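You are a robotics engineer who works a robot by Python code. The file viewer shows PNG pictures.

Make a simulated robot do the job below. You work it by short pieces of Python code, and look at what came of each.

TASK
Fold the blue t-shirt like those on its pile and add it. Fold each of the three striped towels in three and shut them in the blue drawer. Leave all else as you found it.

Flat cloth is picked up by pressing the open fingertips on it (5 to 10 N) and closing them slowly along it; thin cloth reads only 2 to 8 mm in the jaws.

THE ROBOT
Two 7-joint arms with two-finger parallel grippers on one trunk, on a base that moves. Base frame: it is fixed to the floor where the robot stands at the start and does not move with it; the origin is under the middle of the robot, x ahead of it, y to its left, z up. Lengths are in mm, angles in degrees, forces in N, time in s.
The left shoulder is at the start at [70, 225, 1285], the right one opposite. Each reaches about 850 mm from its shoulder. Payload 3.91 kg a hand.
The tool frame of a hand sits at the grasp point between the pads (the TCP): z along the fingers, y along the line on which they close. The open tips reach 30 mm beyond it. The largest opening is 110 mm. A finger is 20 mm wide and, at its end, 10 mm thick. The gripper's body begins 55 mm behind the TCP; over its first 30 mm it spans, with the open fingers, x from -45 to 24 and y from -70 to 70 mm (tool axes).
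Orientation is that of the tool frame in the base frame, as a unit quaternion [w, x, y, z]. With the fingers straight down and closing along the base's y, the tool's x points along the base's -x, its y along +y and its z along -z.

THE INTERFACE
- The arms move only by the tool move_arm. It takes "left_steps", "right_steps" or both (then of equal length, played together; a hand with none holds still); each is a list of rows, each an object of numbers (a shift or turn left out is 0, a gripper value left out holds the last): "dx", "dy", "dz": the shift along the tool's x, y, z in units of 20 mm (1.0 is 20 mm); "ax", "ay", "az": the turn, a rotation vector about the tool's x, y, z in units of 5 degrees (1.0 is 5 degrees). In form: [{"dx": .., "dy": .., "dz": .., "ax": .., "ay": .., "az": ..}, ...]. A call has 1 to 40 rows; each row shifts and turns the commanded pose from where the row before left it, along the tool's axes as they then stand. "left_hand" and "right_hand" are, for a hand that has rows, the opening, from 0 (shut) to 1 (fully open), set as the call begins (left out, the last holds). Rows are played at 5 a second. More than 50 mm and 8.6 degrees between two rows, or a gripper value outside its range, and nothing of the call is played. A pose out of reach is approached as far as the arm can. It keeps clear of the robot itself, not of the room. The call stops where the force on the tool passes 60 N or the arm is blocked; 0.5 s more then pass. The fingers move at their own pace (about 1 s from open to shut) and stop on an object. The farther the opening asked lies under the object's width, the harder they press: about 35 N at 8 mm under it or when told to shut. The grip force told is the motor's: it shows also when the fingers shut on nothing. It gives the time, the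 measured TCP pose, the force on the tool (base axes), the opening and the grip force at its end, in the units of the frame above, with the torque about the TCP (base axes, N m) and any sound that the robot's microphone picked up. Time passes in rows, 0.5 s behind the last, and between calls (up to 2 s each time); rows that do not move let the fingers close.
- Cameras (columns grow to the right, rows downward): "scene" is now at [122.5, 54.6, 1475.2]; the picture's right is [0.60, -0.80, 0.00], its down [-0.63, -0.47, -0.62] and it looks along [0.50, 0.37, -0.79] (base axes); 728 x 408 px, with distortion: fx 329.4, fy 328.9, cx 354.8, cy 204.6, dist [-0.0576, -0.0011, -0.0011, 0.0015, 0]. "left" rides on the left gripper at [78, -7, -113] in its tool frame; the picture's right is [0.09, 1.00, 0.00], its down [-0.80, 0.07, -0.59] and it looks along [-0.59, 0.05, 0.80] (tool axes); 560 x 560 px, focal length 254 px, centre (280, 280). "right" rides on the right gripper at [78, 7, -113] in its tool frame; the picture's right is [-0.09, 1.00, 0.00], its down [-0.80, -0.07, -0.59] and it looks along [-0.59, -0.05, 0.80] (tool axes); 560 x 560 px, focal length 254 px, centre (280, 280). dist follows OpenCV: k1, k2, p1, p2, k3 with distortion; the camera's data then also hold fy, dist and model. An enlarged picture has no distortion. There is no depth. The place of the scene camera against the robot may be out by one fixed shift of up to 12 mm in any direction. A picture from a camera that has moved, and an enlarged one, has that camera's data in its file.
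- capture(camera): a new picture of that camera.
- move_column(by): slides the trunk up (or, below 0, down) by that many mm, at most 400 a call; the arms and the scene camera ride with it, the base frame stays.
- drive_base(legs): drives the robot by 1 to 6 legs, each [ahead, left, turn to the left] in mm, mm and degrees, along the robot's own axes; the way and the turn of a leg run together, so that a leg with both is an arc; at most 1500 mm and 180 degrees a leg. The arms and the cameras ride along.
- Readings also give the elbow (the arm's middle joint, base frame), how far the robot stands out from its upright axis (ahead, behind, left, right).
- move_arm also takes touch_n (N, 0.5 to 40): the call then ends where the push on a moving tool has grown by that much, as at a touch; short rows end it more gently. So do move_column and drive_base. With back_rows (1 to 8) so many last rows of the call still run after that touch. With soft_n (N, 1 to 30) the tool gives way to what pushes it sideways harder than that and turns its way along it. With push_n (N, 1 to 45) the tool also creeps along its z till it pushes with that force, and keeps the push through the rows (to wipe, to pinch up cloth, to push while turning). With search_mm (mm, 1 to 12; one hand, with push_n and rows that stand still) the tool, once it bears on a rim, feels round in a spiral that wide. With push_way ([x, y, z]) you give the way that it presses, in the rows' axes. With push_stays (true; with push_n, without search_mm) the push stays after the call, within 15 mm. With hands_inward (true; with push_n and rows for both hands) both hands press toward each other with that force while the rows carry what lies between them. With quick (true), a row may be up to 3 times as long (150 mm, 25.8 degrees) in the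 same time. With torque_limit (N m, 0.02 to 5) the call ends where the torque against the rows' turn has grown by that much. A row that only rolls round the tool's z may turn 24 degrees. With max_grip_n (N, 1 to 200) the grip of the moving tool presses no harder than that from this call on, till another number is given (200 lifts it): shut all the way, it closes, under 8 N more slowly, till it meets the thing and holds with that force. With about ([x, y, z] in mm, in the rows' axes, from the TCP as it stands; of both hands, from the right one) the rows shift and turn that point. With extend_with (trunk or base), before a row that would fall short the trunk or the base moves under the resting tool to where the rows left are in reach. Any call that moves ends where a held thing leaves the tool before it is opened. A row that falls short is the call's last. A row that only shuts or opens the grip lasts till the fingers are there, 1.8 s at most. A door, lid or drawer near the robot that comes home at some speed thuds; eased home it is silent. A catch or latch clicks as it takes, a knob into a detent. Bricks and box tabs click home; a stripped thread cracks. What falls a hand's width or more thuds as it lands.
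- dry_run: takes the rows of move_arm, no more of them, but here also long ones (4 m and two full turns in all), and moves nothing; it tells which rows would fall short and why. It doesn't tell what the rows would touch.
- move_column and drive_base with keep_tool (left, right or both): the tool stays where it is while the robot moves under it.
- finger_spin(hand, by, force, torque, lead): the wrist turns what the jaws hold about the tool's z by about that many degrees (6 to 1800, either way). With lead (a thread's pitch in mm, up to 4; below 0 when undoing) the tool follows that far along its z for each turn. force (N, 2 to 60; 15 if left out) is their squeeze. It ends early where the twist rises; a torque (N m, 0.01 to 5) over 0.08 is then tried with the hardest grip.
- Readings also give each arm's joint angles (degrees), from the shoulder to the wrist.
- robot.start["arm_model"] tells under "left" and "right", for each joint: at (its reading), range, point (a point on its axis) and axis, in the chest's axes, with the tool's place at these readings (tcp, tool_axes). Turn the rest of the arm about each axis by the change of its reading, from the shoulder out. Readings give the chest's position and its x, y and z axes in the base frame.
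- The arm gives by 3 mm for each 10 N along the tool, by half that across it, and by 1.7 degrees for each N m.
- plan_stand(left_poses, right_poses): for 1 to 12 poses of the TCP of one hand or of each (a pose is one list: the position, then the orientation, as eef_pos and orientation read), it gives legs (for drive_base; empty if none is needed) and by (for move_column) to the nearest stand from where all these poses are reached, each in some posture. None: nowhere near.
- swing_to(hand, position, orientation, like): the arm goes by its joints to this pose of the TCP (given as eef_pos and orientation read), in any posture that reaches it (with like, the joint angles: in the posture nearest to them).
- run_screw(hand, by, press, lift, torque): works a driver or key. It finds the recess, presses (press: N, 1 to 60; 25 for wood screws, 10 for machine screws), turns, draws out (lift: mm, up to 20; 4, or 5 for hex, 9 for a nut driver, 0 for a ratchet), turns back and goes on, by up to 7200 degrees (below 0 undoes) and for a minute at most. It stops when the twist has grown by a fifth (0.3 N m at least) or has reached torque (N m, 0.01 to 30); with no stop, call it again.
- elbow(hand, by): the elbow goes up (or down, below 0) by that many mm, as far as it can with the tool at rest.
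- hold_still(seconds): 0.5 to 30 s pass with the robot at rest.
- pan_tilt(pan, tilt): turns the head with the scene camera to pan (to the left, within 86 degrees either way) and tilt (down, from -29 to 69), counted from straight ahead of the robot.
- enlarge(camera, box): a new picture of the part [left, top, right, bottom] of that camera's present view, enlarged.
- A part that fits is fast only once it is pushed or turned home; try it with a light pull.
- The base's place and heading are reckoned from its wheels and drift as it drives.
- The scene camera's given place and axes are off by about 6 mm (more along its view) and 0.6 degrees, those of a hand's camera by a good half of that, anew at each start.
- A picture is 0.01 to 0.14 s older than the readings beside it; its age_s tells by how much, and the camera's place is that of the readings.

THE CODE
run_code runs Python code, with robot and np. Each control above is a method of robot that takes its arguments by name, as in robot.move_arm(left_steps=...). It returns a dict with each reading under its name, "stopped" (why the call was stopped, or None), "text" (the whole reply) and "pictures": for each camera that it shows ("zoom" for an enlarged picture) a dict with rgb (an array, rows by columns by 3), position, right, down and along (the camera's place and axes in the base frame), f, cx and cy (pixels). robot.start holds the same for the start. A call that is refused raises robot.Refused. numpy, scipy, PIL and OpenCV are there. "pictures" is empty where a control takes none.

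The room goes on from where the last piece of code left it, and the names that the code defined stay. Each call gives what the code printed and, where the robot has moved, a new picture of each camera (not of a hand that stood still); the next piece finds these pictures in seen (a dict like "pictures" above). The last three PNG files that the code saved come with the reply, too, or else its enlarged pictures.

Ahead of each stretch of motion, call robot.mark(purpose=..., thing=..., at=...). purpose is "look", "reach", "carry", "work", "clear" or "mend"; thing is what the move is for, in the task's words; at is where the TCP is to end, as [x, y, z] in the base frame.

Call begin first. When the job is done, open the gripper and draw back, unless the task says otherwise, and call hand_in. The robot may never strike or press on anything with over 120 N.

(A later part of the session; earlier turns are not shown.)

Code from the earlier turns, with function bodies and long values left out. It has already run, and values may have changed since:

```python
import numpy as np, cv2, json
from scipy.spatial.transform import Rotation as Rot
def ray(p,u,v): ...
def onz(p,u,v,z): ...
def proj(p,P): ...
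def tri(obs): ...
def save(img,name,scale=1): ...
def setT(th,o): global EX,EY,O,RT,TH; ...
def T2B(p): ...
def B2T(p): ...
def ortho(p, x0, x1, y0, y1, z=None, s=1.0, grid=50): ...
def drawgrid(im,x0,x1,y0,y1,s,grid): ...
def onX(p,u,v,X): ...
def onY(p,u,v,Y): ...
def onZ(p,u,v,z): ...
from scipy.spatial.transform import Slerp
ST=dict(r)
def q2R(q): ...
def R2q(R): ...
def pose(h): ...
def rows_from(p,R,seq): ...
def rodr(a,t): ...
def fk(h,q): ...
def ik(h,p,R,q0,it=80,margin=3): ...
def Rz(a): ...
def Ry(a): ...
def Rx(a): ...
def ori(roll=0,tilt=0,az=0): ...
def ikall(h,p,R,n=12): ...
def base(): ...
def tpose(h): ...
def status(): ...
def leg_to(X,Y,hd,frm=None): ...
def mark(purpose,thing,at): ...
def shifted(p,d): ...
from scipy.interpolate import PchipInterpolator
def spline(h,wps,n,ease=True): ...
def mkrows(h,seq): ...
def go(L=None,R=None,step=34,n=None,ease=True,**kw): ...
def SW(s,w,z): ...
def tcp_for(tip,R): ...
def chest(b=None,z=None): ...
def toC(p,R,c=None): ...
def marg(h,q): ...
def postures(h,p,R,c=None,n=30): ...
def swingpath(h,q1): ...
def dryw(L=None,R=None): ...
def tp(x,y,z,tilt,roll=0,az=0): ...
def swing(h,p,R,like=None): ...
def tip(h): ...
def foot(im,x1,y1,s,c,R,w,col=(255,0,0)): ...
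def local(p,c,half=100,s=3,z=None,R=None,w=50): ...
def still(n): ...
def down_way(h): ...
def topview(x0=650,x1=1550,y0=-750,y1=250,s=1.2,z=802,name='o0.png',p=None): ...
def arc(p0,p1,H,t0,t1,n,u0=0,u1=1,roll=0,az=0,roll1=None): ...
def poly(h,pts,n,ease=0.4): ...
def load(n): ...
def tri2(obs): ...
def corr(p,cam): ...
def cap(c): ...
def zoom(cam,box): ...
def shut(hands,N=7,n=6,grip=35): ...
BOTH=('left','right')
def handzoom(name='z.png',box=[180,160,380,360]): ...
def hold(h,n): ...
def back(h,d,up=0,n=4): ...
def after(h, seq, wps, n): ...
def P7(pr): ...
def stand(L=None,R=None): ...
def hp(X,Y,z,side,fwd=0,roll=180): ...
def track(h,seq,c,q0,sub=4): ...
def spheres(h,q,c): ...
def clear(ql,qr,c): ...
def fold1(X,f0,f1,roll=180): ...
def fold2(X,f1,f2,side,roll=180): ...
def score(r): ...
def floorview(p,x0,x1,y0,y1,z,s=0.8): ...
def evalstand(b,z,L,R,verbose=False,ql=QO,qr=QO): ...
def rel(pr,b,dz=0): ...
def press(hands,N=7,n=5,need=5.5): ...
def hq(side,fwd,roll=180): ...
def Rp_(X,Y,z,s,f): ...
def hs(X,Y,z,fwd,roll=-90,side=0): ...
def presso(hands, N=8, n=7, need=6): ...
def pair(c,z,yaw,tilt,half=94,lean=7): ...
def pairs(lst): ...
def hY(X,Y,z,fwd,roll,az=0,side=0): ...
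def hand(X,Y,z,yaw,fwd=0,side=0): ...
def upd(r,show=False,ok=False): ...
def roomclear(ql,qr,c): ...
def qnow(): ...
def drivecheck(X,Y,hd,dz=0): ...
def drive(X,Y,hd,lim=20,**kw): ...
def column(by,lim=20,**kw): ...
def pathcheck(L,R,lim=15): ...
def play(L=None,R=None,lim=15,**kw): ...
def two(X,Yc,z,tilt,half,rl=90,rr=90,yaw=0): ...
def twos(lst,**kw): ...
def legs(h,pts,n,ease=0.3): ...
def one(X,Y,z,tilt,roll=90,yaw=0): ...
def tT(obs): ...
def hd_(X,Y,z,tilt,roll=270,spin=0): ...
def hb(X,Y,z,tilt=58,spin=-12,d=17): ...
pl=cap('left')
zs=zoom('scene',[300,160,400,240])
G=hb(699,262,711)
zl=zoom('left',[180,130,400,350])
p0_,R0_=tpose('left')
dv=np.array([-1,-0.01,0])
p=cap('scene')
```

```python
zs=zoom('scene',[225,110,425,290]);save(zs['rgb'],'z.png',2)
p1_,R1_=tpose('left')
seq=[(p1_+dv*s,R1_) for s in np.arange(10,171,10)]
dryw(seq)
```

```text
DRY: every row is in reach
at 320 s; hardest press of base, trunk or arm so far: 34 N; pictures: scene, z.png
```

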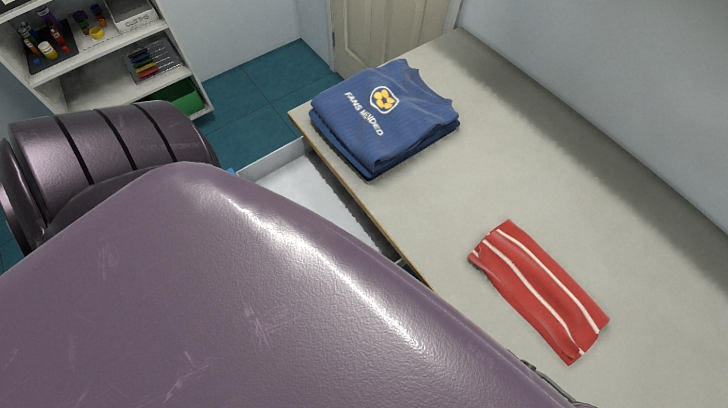

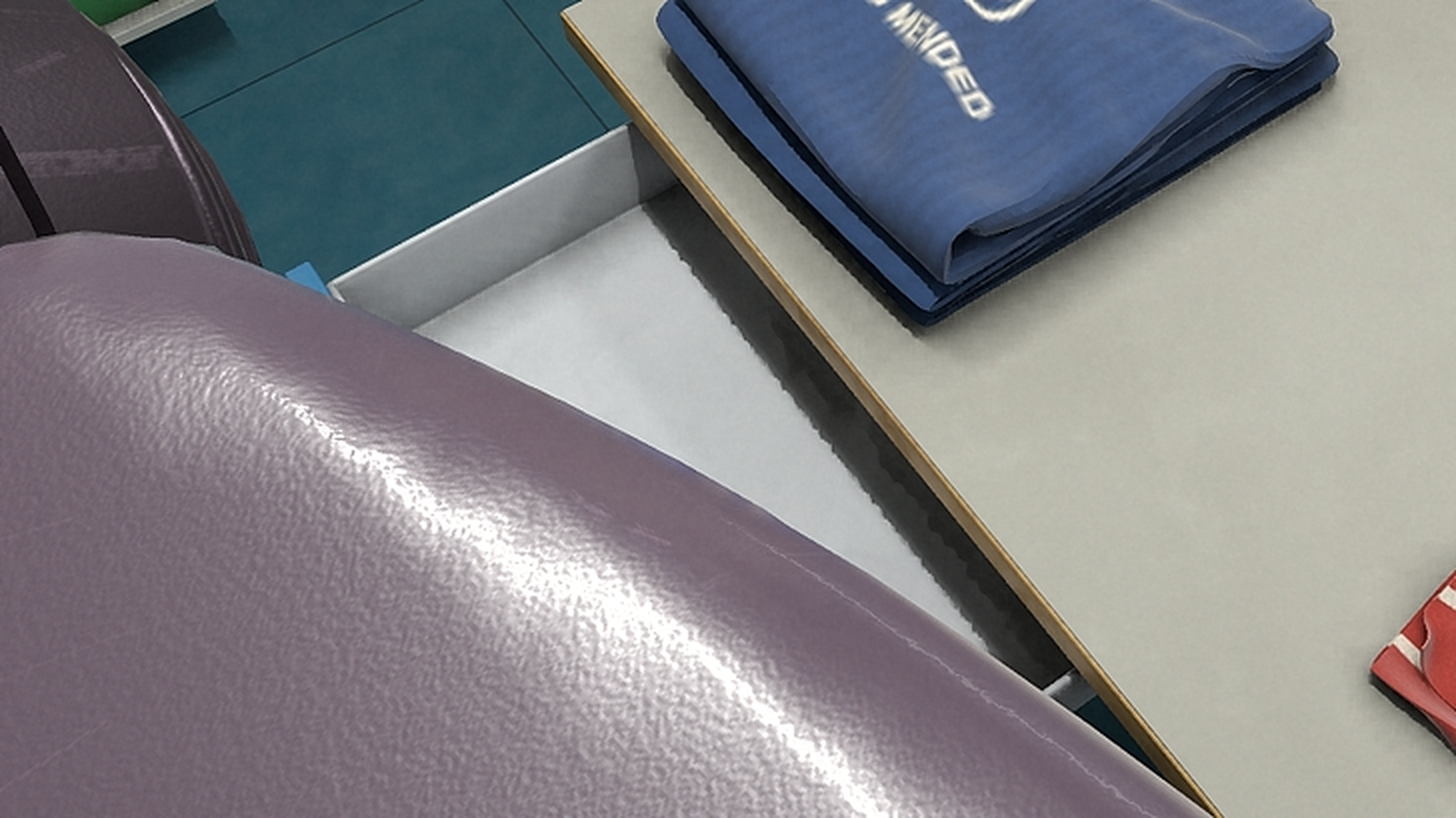

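```python
mark('work','blue drawer',seq[-1][0])
try:
    play(seq,touch_n=12,soft_n=8)
except RuntimeError as e: print(e)
zs=zoom('scene',[185,110,425,290]);save(zs['rgb'],'z.png',2)
```

```text
stopped in row 16 (left hand): the force on the tool changed by as much as was asked; the commanded pose now lies on the row's line, as far along as the tool got
t 326.7 base(T) [ 398.7 -176.9   10.1] chest z 1343.8 head [45.0, 62.1]
  left [304.9 260.2 720. ] z [0.84, -0.22, -0.5] x [0.18, 0.98, -0.12] w 11.7 gf 34.9 F [ 6.4 -1.4  7.3] q [-32, 26, -21, 11, 34, 87, -37] elb [ 282.  153. 1102.]
  right [ 674.5 -243.5  853.9] z [0.17, 0.03, -0.99] x [0.18, -0.98, 0.0] w 18.8 gf 0.1 F [-0.6  0.7 -0.7] q [-9, 35, -41, 119, -54, -75, 14] elb [ 513. -554. 1092.]
STOPPED: stopped in row 16 (left hand): the force on the tool changed by as much as was asked; the commanded pose now lies on the row's line, as far along as the tool got
at 327 s; hardest press of base, trunk or arm so far: 34 N; pictures: scene, left, z.png
```

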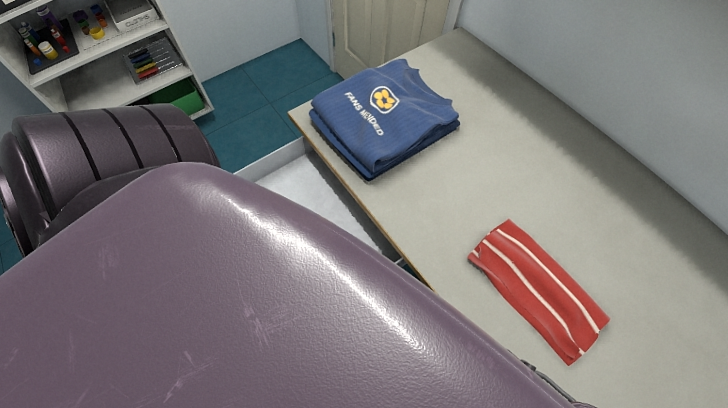

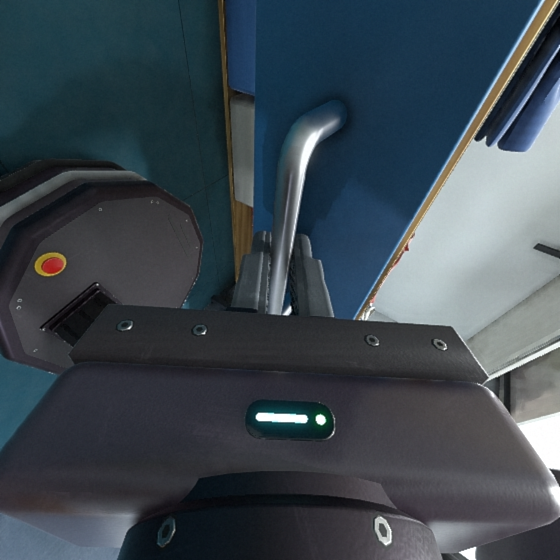

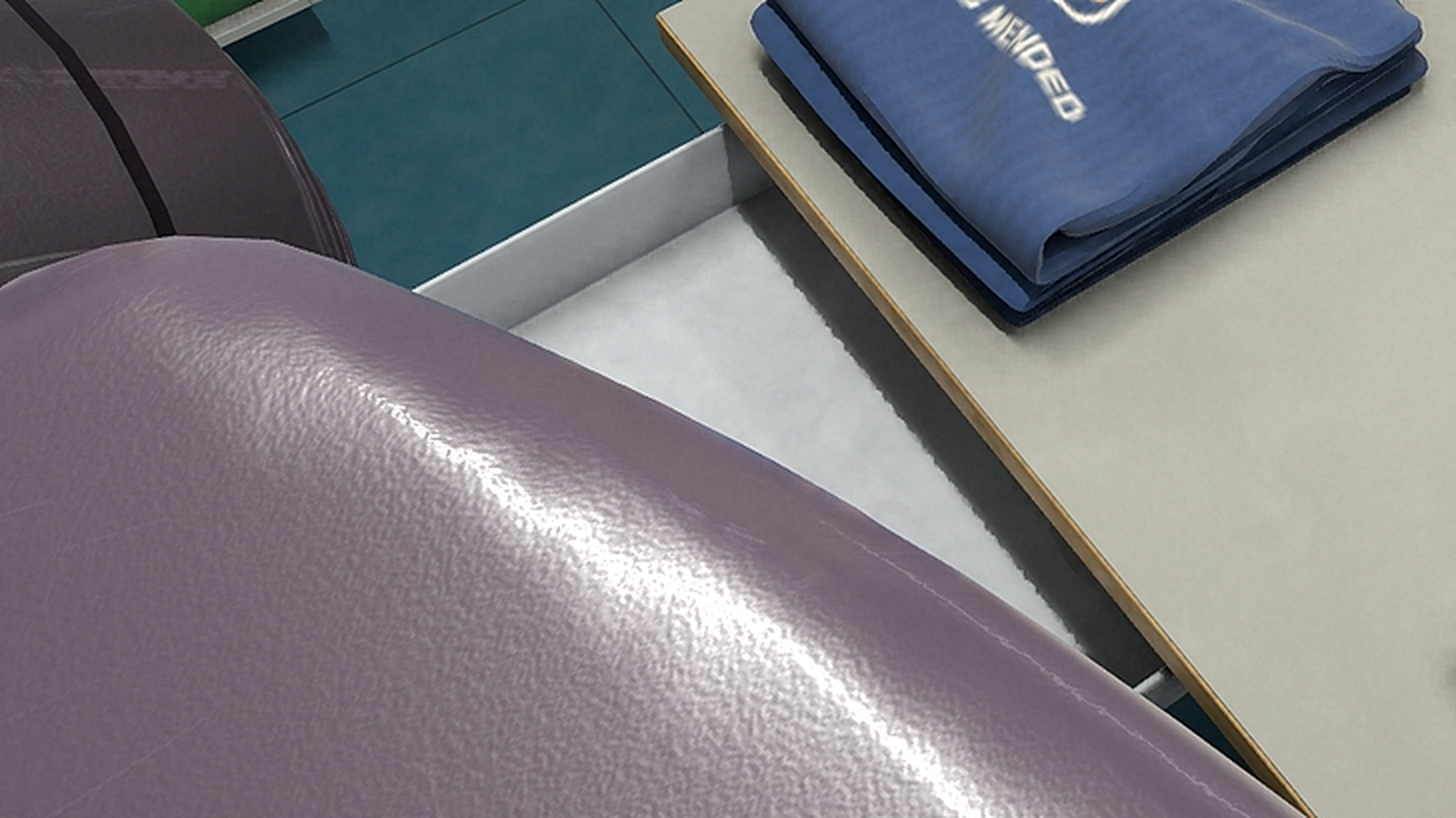

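```python
print([onZ(zs,u/2,v/2,760).round() for u,v in[(722,126),(415,290),(1140,692)]])
for z in (665,675,685):print(z,[onZ(zs,u/2,v/2,z).round() for u,v in[(738,205),(510,330)]])
zr=zoom('scene',[440,205,640,380]);topview(760,1060,-400,0,s=3,z=805,p=zr)
```

```text
[array([717., 492., 760.]), array([495., 489., 760.]), array([704.,  29., 760.])]
665 [array([719., 498., 665.]), array([536., 497., 665.])]
675 [array([716., 491., 675.]), array([535., 490., 675.])]
685 [array([714., 484., 685.]), array([535., 483., 685.])]
at 327 s; hardest press of base, trunk or arm so far: 34 N; pictures: o0.png
```

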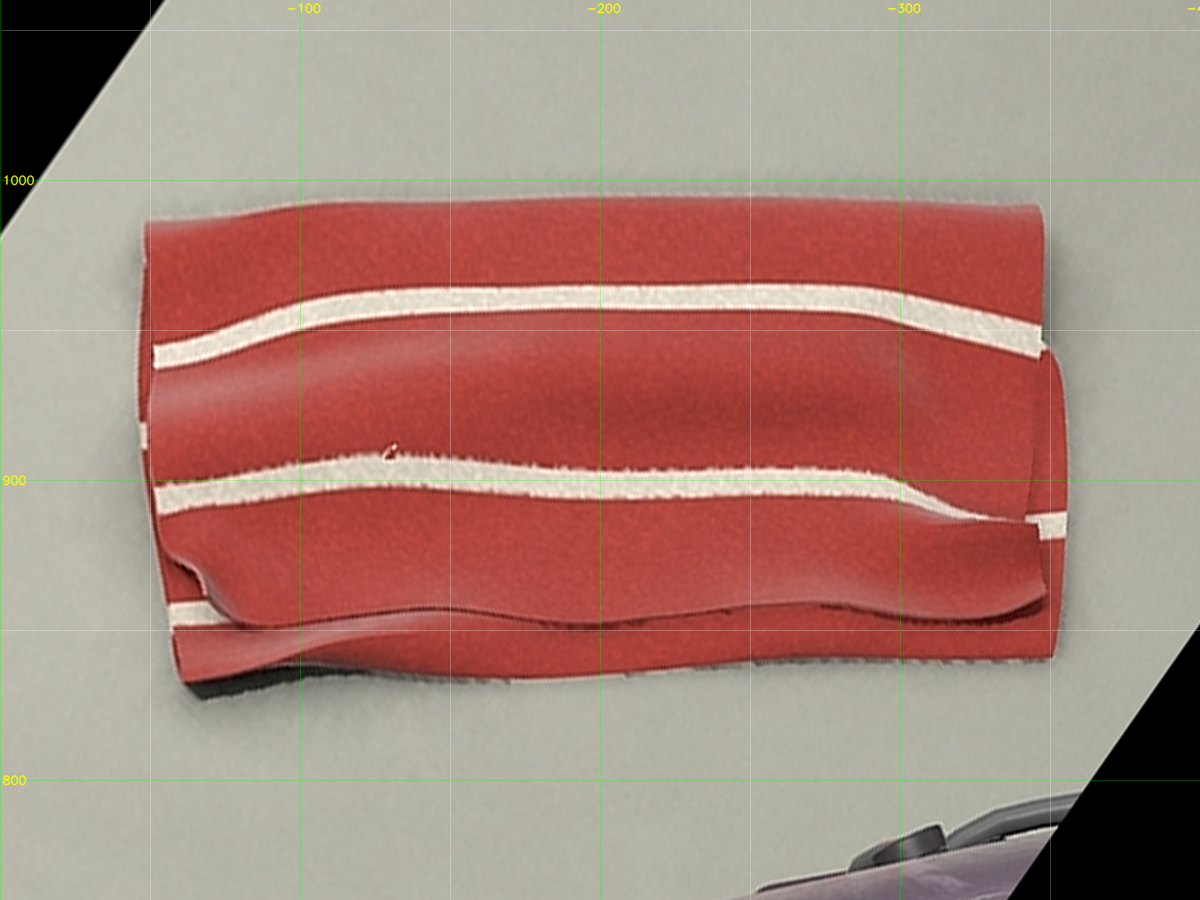

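```python
pL_,RL_=tpose('left')
Ls=hold('left',2)+[(pL_-RL_[:,2]*d+np.array([0,0,u]),RL_) for d,u in((10,1),(22,4),(30,14))]
W=[hb(320,255,800,50,-8),one(470,170,885,22,270),one(700,10,890,8,270),one(859,-92,838,5,270)]
def spl_from(pose,wps,n,e0=True):
    p,R=pose;Ps=np.array([p]+[np.array(w[0],float) for w in wps]);Rs=[R]+[w[1] for w in wps]
    d=np.linalg.norm(np.diff(Ps,axis=0),axis=1);a=np.array([np.degrees(Rot.from_matrix(Rs[i].T@Rs[i+1]).magnitude()) for i in range(len(d))])
    t=np.r_[0,np.cumsum(np.maximum(np.maximum(d,a*5.5),1e-3))];f=PchipInterpolator(t,Ps);sl=Slerp(t,Rot.from_matrix(np.array(Rs)))
    u=np.arange(1,n+1)/n;u=0.65*u+0.35*(0.5-0.5*np.cos(np.pi*u));tt=np.clip(u*t[-1],0,t[-1])
    return [(f(x),sl(x).as_matrix()) for x in tt]
Ls=Ls+spl_from(Ls[-1],W,23)
Rs=hold('right',16)+spl_from(tpose('right'),[one(760,-280,860,8,90),one(862,-322,838,5,90)],12)
print(dryw(Ls,Rs))
mark('reach','red striped towel',W[-1][0])
play(Ls,Rs,lg=0.47,rg=0.47)
upd(robot.pan_tilt(pan=0,tilt=60))
handzoom('z.png',[150,110,410,370])
```

```text
DRY: every row is in reach
True
t 335.3 base(T) [ 398.8 -176.9   10.1] chest z 1343.4 head [45.0, 62.1]
  left [857.  -91.4 868.4] z [0.09, -0.0, -1.0] x [-0.0, 1.0, -0.0] w 51.8 gf 0.0 F [ 2.  -0.2  0.7] q [63, 13, -92, 74, -70, -27, 47] elb [ 682.  145. 1208.]
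  right [ 861.1 -321.7  867.4] z [0.09, 0.0, -1.0] x [0.0, -1.0, -0.0] w 51.8 gf 0.0 F [-0.2 -0.   0.9] q [0, -2, 12, 97, -66, -92, -26] elb [ 523. -379. 1044.]
at 337 s; hardest press of base, trunk or arm so far: 34 N; pictures: scene, right, left, z.png
```

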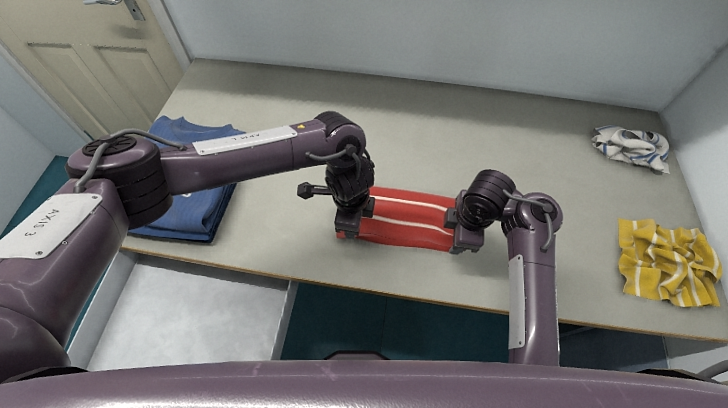

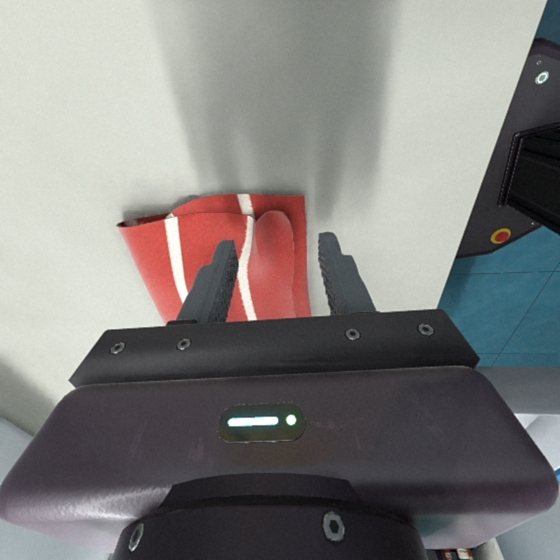

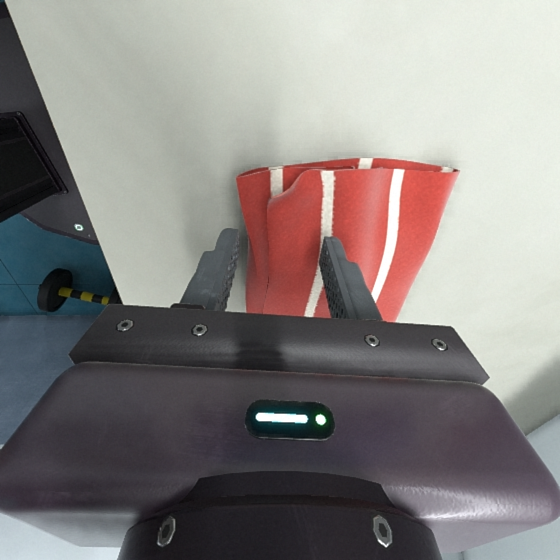

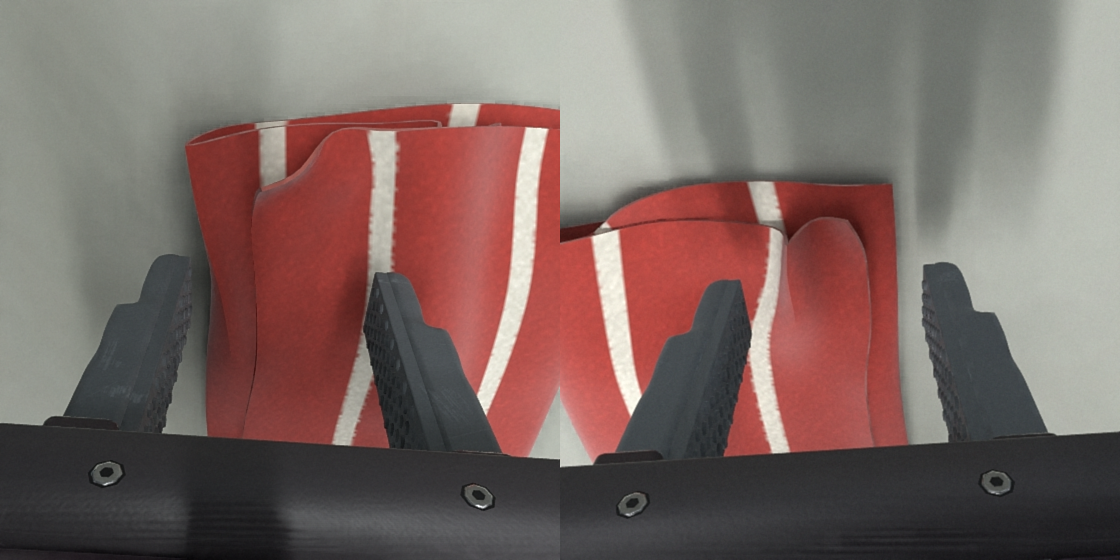

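```python
pl=cap('left');pr=cap('right');ps=cap('scene')
a=local(pl,[870,-92,0],half=70,s=4,z=805);b=local(pr,[870,-322,0],half=70,s=4,z=805)
save(np.hstack([a,b]),'o0.png')
print([onZ(pl,u,v,803).round(1) for u,v in[(237,177),(247,240),(246,280),(246,310)]],[onZ(pl,u,v,808).round(1) for u,v in[(268,200),(269,250),(268,290)]])
print([onZ(pr,u,v,802).round(1) for u,v in[(304,196),(306,240),(308,280),(310,315)]],[onZ(pr,u,v,808).round(1) for u,v in[(293,235),(294,280),(294,315)]])
zd=zoom('scene',[50,230,330,387]);save(zd['rgb'],'z.png',2)
```

```text
[array([831.5, -60. , 803. ]), array([ 838.6, -106.2,  803. ]), array([ 838.2, -144.7,  803. ]), array([ 838.6, -180. ,  803. ])] [array([852.5, -72.4, 808. ]), array([ 855.6, -111.5,  808. ]), array([ 857.3, -151.4,  808. ])]
[array([ 846.6, -342.9,  802. ]), array([ 846.2, -308.8,  802. ]), array([ 845.6, -270.2,  802. ]), array([ 844.7, -228.1,  802. ])] [array([ 855.5, -316.6,  808. ]), array([ 857.1, -275. ,  808. ]), array([ 859.5, -234.1,  808. ])]
at 337 s; hardest press of base, trunk or arm so far: 34 N; pictures: o0.png, z.png
```

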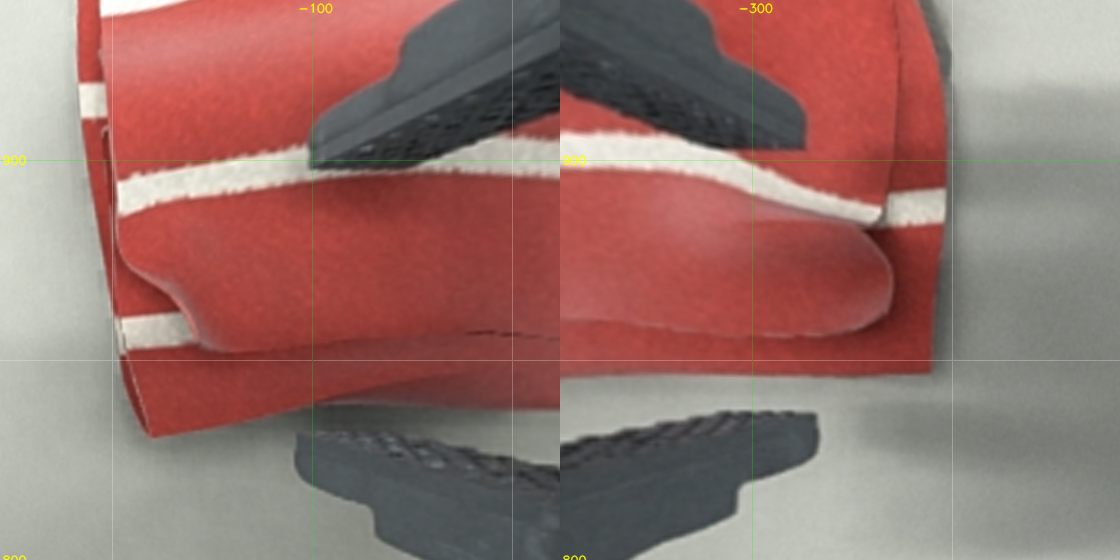

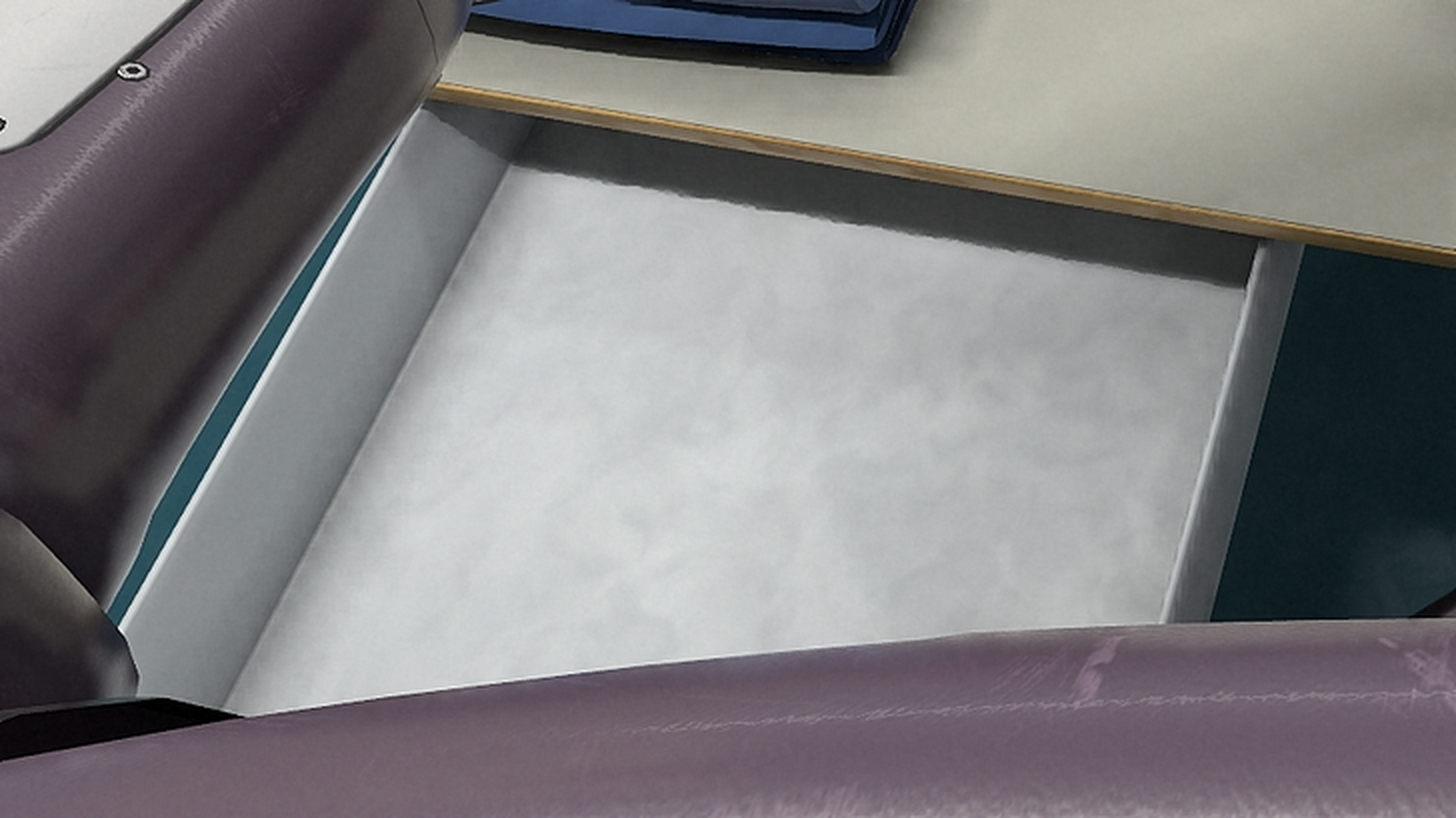

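```python
print('rim',[onZ(zd,u/2,v/2,760).round() for u,v in[(424,108),(118,628),(1258,243),(1165,620)]])
for z in (668,675):print(z,[onZ(zd,u/2,v/2,z).round() for u,v in[(510,166),(225,708)]],[onZ(zd,u/2,v/2,z-6).round() for u,v in[(1302,247),(1213,618)]])
def pairD(Xl,Xr,Y,z,tilt=0,lean=0):
    RL=Rz(90)@ori(270,tilt);RR=Ry(-lean)@Rz(90)@ori(90,tilt)
    return (tcp_for([Xl,Y,z],RL),RL),(tcp_for([Xr,Y,z],RR),RR)
print(pairD(420,643,400,700,0,12)[1][1].round(2))
ql,qr=qnow()
def arcpath(X,Y,hd,n=10):
    b=base();lg=leg_to(X,Y,hd);x=b.copy();out=[x.copy()]
    for k in range(n*2):
        x=x+np.r_[(Rz(x[2]+lg[2]/(4*n))@np.array([lg[0],lg[1],0]))[:2]/(2*n),lg[2]/(2*n)]
        if k%2: out.append(x.copy())
    return out
def ride(pt,b):
    b0=base();return (Rz(b[2]-b0[2])@(np.array(pt,float)-[b0[0],b0[1],0])+[b[0],b[1],0])
for b in arcpath(530,-30,90): print(b.round(),ride([790,-40,950],b).round(),ride([810,-340,950],b).round(),'mast',(np.array([b[0],b[1],0])+Rz(b[2])@np.array([-61,90,0])).round()[:2])
for st in [(530,-30,90),(540,-30,80),(560,-30,90)]:
  for z in(1343,1300):
    P=[pairD(420,643,*a) for a in[(380,930,5,0),(465,830,5,6),(420,745,10,12),(355,685,10,12),(345,685,40,12)]]
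    print(st,z,evalstand(st,z,[x[0] for x in P],[x[1] for x in P],ql=ql,qr=qr))
```

```text
rim [array([714., 486., 760.]), array([462., 488., 760.]), array([720.,  33., 760.]), array([546.,  28., 760.])]
668 [array([713., 496., 668.]), array([432., 492., 668.])] [array([747.,  33., 662.]), array([555.,  28., 662.])]
675 [array([711., 491., 675.]), array([433., 487., 675.])] [array([745.,  31., 669.]), array([554.,  27., 669.])]
[[ 1.  -0.   0.2]
 [-0.  -1.   0. ]
 [ 0.2 -0.  -1. ]]
[ 399. -177.   10.] [790. -40. 950.] [ 810. -340.  950.] mast [323. -99.]
[ 420. -172.   18.] [788.  18. 950.] [ 850. -277.  950.] mast [ 334. -106.]
[ 440. -165.   26.] [778.  74. 950.] [ 880. -209.  950.] mast [ 345. -111.]
[ 459. -155.   34.] [760. 129. 950.] [ 901. -137.  950.] mast [ 358. -114.]
[ 476. -142.   42.] [735. 181. 950.] [911. -63. 950.] mast [ 370. -116.]
[ 491. -127.   50.] [703. 229. 950.] [911.  12. 950.] mast [ 383. -116.]
[ 504. -110.   58.] [665. 272. 950.] [901.  86. 950.] mast [ 396. -115.]
[515. -92.  66.] [621. 309. 950.] [880. 157. 950.] mast [ 408. -111.]
[523. -72.  74.] [572. 340. 950.] [850. 226. 950.] mast [ 419. -106.]
[528. -51.  82.] [519. 363. 950.] [811. 289. 950.] mast [430. -99.]
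[530. -30.  90.] [464. 379. 950.] [763. 346. 950.] mast [440. -91.]
(530, -30, 90) 1343 [0, 0, 4, 4, 78, -41, 947, 478, 273]
(530, -30, 90) 1300 [0, 3, 4, 3, 78, 9, 947, 463, 288]
(540, -30, 80) 1343 [0, 0, 3, 4, 78, -34, 907, 478, 261]
(540, -30, 80) 1300 [0, 0, 3, 3, 78, -8, 907, 464, 275]
(560, -30, 90) 1343 [0, 0, 4, 4, 78, -42, 947, 471, 252]
(560, -30, 90) 1300 [0, 3, 4, 3, 78, 2, 947, 454, 263]
at 337 s; hardest press of base, trunk or arm so far: 34 N; pictures: none, as the robot has not moved
```

```python
A=one(859,-93,807,5,270);B=one(869,-315,807,5,90)
mark('reach','red striped towel',A[0])
go([A],[B],n=4,show=False)
press(BOTH,7,5)
handzoom('z1.png',[190,150,370,330])
shut(BOTH,7,6,45)
handzoom('z2.png',[190,150,370,330])
```

```text
press [6.5, 6.7] [array([859.4, -92.8, 803.2]), array([ 869.4, -315.4,  803.1])]
t 343.0 base(T) [ 398.7 -177.    10.1] chest z 1343.5 head [0.0, 59.9]
  left [855.4 -94.1 832.4] z [0.08, -0.0, -1.0] x [0.01, 1.0, -0.0] w 10.8 gf 35.0 F [-0.5 -1.6  7.4] q [60, 10, -94, 68, -65, -27, 42] elb [ 678.  132. 1193.]
  right [ 867.8 -314.3  832.5] z [0.09, -0.0, -1.0] x [-0.0, -1.0, 0.0] w 4.0 gf 35.1 F [-3.5  1.1  6.2] q [1, 8, 0, 90, -59, -81, -21] elb [ 539. -429. 1047.]
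left tip [857.9 -94.2 802.5]
right tip [ 870.5 -314.3  802.6]
at 343 s; hardest press of base, trunk or arm so far: 34 N; pictures: scene, right, left, z1.png, z2.png
```

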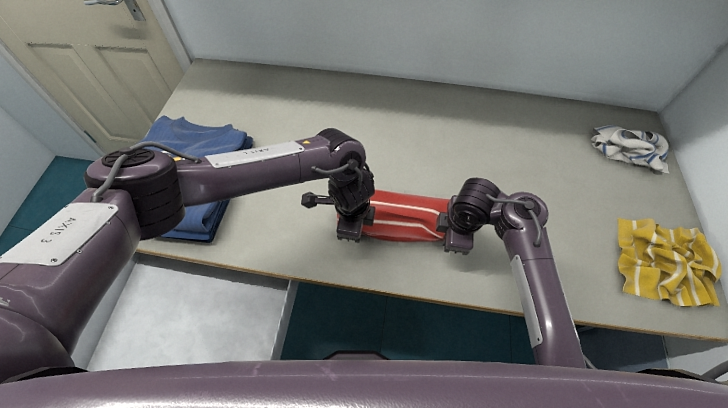

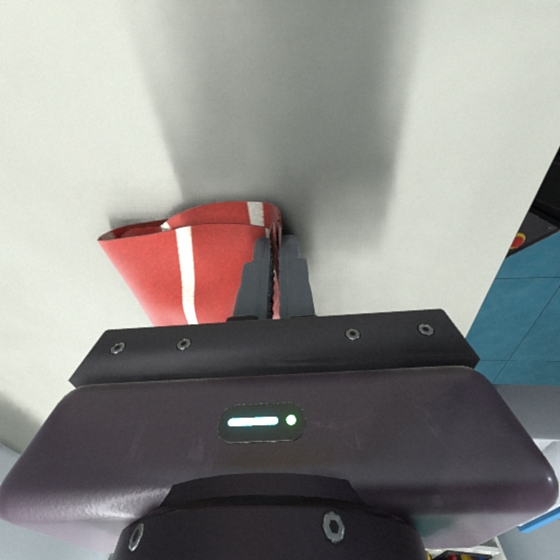

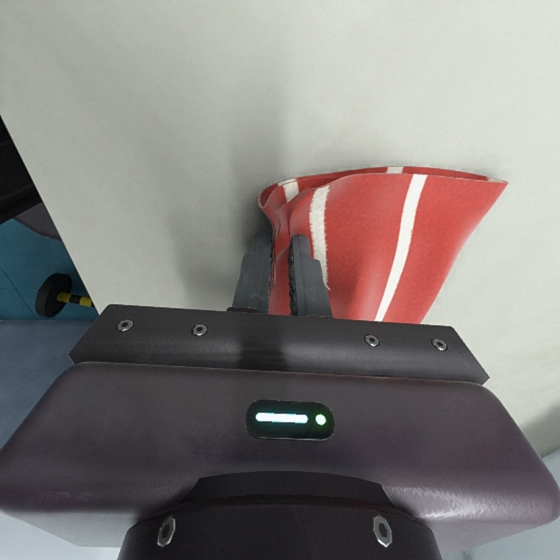

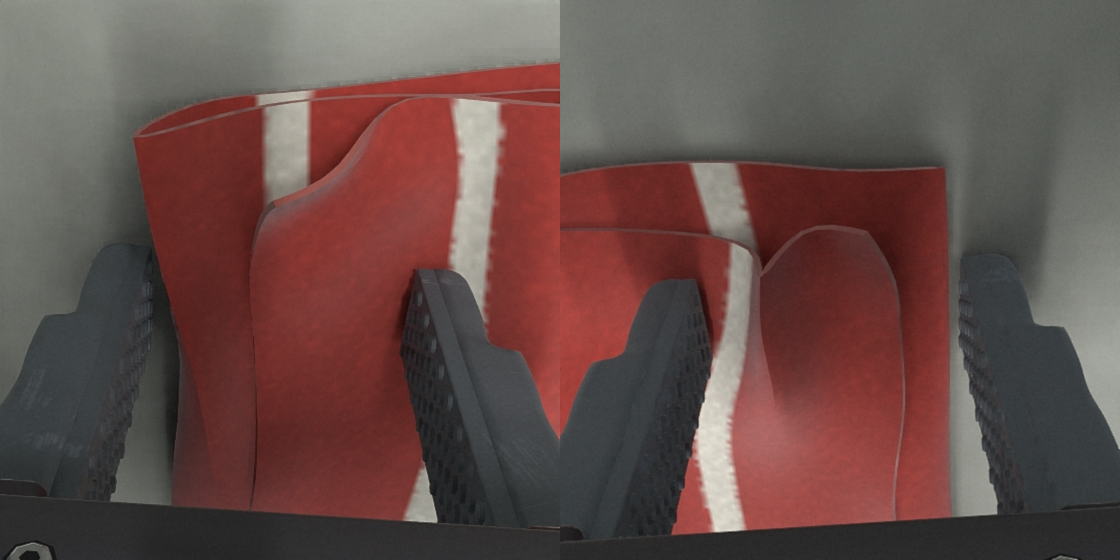

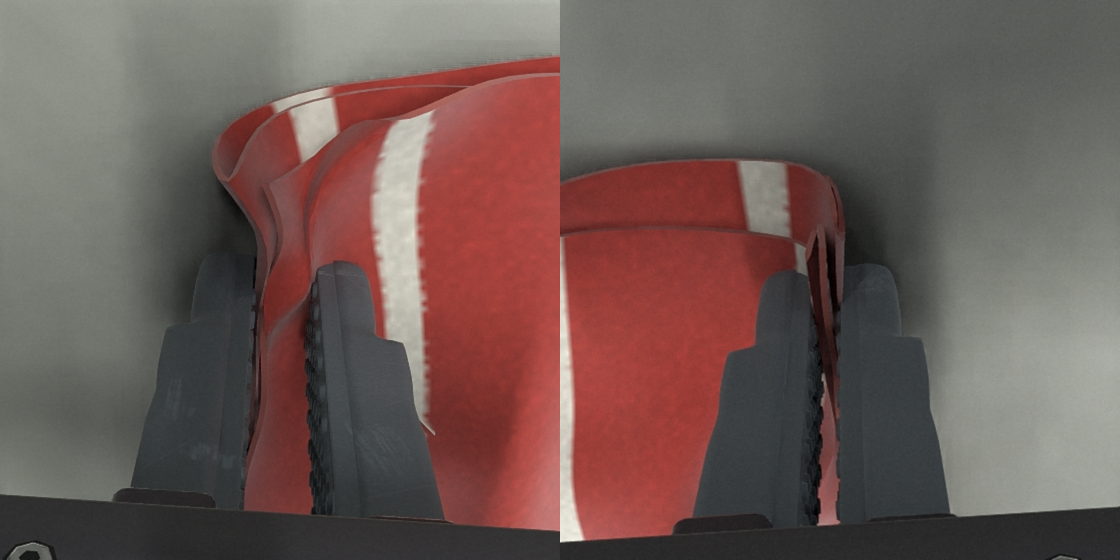

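```python
Lw,Rw=twos([(872,-204,860,7,110),(850,-195,935,10,110)],rl=270,rr=90)
a,b=two(730,-125,955,12,110,rl=270,rr=90,yaw=10)
mark('carry','red striped towel',a[0])
go(Lw+[a],Rw+[b],n=14)
handzoom('z2.png',[150,110,410,370])
```

```text
t 348.0 base(T) [ 398.8 -176.9   10.1] chest z 1343.9 head [0.0, 59.9]
  left [704.9 -18.  982.4] z [0.2, 0.04, -0.98] x [-0.18, 0.98, 0.01] w 10.2 gf 33.0 F [0.7 0.6 2.2] q [90, 32, -114, 130, -73, -27, 96] elb [ 663.  243. 1334.]
  right [ 743.1 -235.6  982.3] z [0.2, 0.03, -0.98] x [0.17, -0.99, 0.0] w 3.9 gf 35.3 F [-1.6  0.8 -0.2] q [-21, 9, -20, 134, -20, -101, -48] elb [ 428. -444. 1059.]
at 349 s; hardest press of base, trunk or arm so far: 34 N; pictures: scene, right, left, z2.png
```

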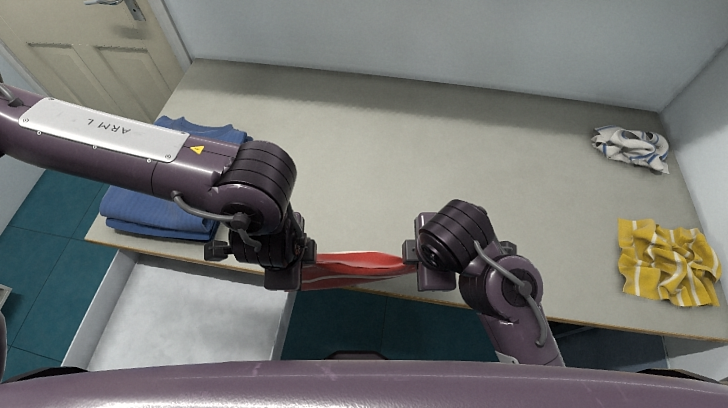

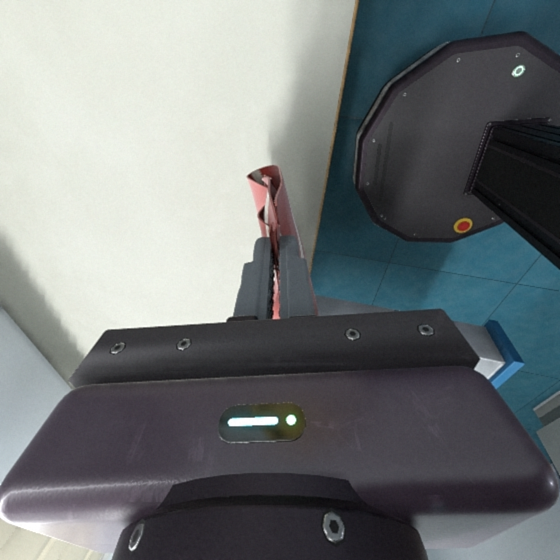

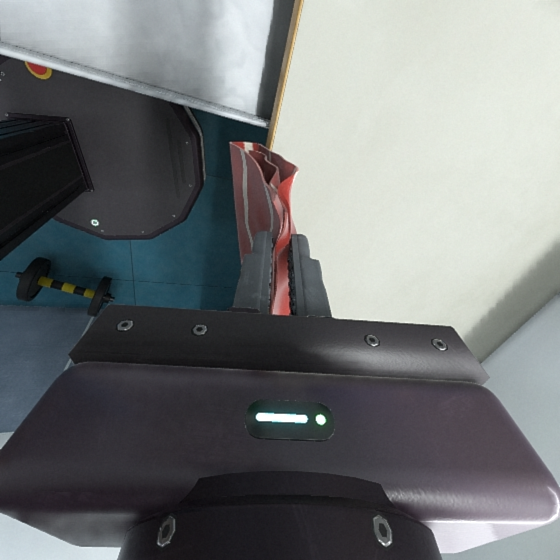

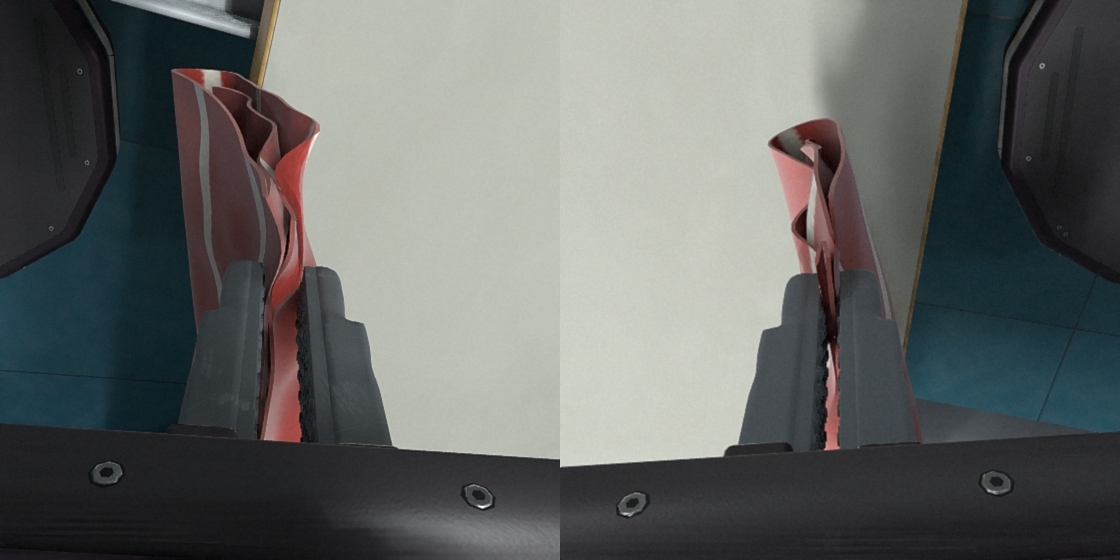

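```python
mark('carry','red striped towel',[395,305,982])
drive(505,-30,90)
ps=cap('scene');save(ps['rgb'],'s.png',2)
```

```text
drive clearance (wall, back, shelf) [467.1 565.3 301.6]
t 352.4 base(T) [512.5 -27.6  91.3] chest z 1343.9 head [0.0, 59.9]
  left [394.8 295.6 982.4] z [-0.01, 0.21, -0.98] x [-1.0, -0.03, 0.01] w 3.9 gf 10.9 F [-1.4  1.6  1.4] q [90, 32, -114, 130, -73, -27, 96] elb [ 131.  294. 1334.]
  right [615.4 300.2 981.9] z [-0.0, 0.21, -0.98] x [1.0, 0.02, 0.0] w 3.9 gf 34.9 F [-1.3 -1.1 -0.6] q [-21, 9, -20, 134, -20, -101, -48] elb [ 774.  -42. 1060.]
at 352 s; hardest press of base, trunk or arm so far: 34 N; pictures: scene, right, left, s.png
```

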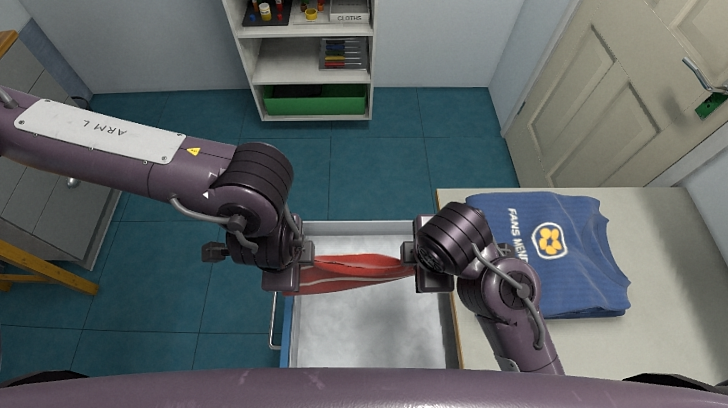

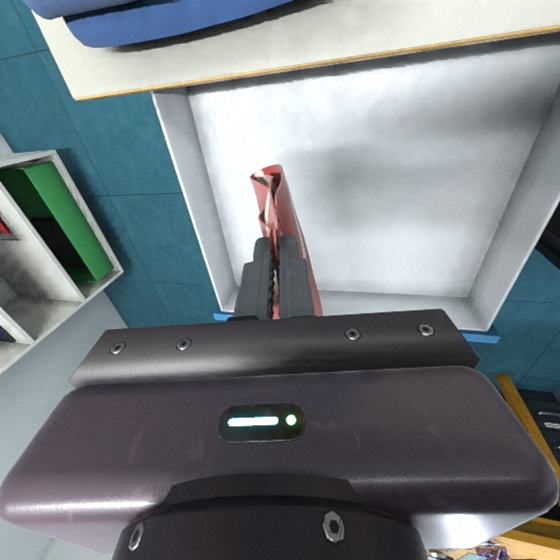

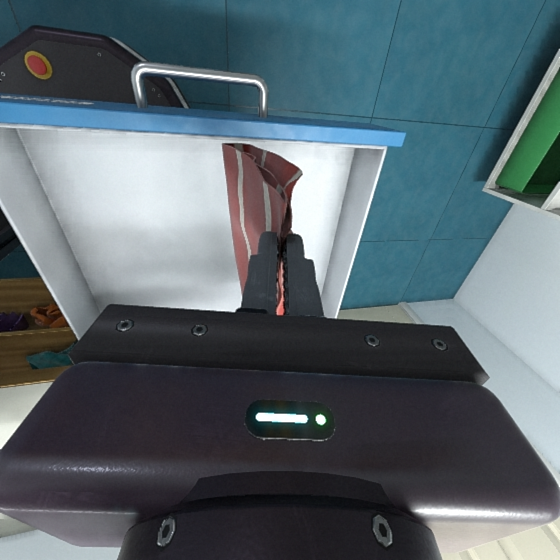

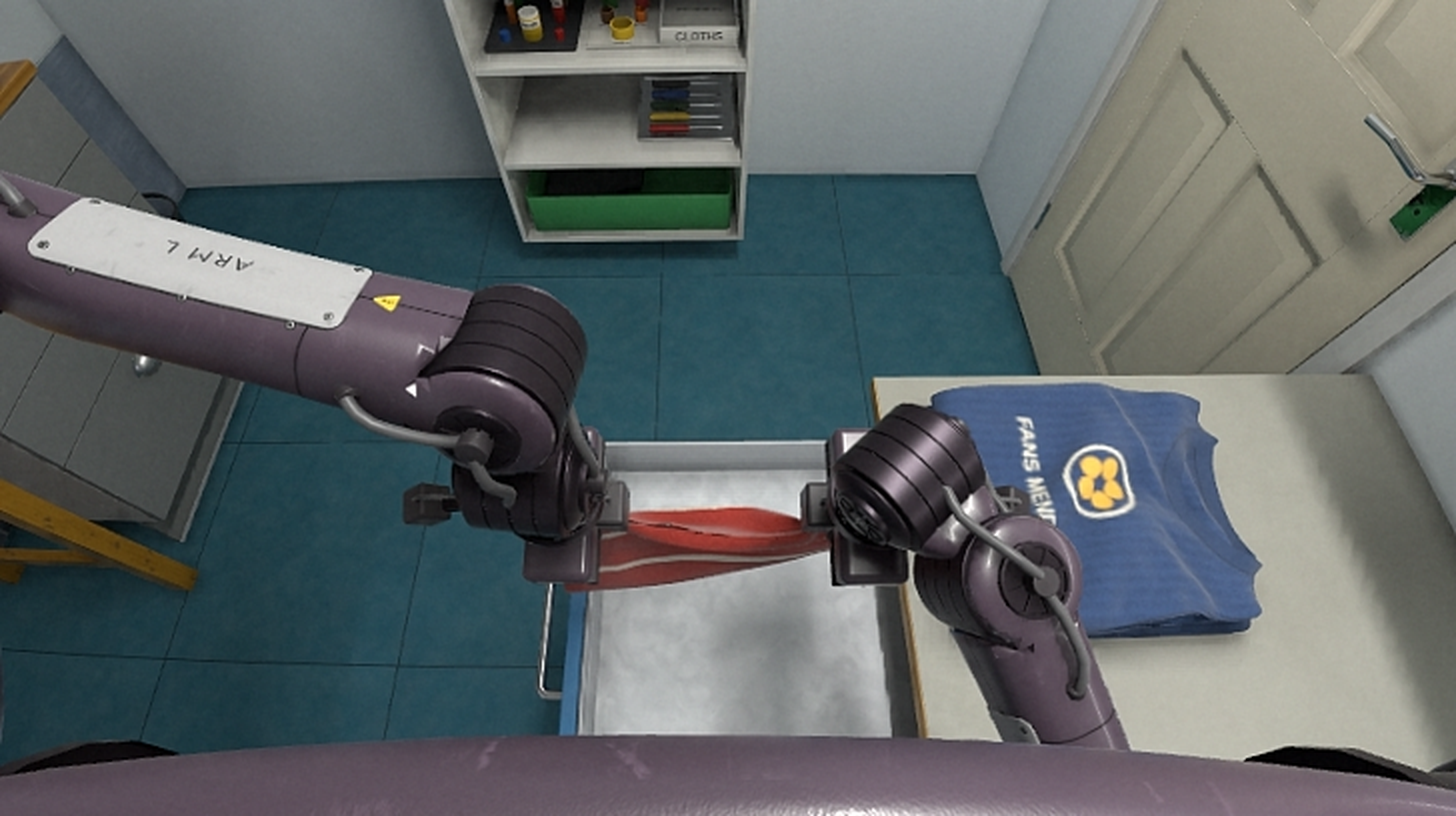

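```python
pl=cap('left');pr=cap('right')
print('L rim',[onZ(pl,u,v,760).round() for u,v in[(386,149),(200,137),(20,126),(337,310),(75,330)]])
print('L floor',[onZ(pl,u,v,675).round() for u,v in[(354,150),(323,270),(20,131),(98,308)]])
print('R edge',[onZ(pr,u,v,800).round() for u,v in[(77,98),(300,63),(555,31)]])
print('R rim',[onZ(pr,u,v,760).round() for u,v in[(153,95),(222,313),(488,331),(558,190)]])
print('R floor',[onZ(pr,u,v,675).round() for u,v in[(188,95),(238,285),(470,297),(545,135),(330,291)]])
print('S',[onZ(ps,u/2,v/2,760).round() for u,v in[(610,441),(825,441),(585,600),(580,730)]],[onZ(ps,u/2,v/2,800).round() for u,v in[(878,378),(928,735)]])
print('corner',tT([(pl,386,149),(pr,222,316)]))
a=ortho(pr,300,800,-20,560,z=675,s=1.4);b=ortho(pl,300,800,-20,560,z=760,s=1.4);save(np.hstack([a,b]),'o0.png')
```

```text
L rim [array([357., 481., 760.]), array([364., 248., 760.]), array([369.,  82., 760.]), array([643., 487., 760.]), array([649.,  41., 760.])]
L floor [array([373., 481., 675.]), array([606., 480., 675.]), array([387.,  33., 675.]), array([680.,  39., 675.])]
R edge [array([706., 561., 800.]), array([715., 313., 800.]), array([718., 128., 800.])]
R rim [array([703., 493., 760.]), array([351., 484., 760.]), array([373.,  29., 760.]), array([592.,  44., 760.])]
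R floor [array([702., 495., 675.]), array([356., 479., 675.]), array([371.,  25., 675.]), array([631.,  31., 675.]), array([360., 277., 675.])]
S [array([368., 481., 760.]), array([648., 487., 760.]), array([358., 274., 760.]), array([368., 136., 760.])] [array([716., 561., 800.]), array([724., 136., 800.])]
corner (array([355.9, 476. , 771.6]), [1.8, 1.8])
at 352 s; hardest press of base, trunk or arm so far: 34 N; pictures: o0.png
```

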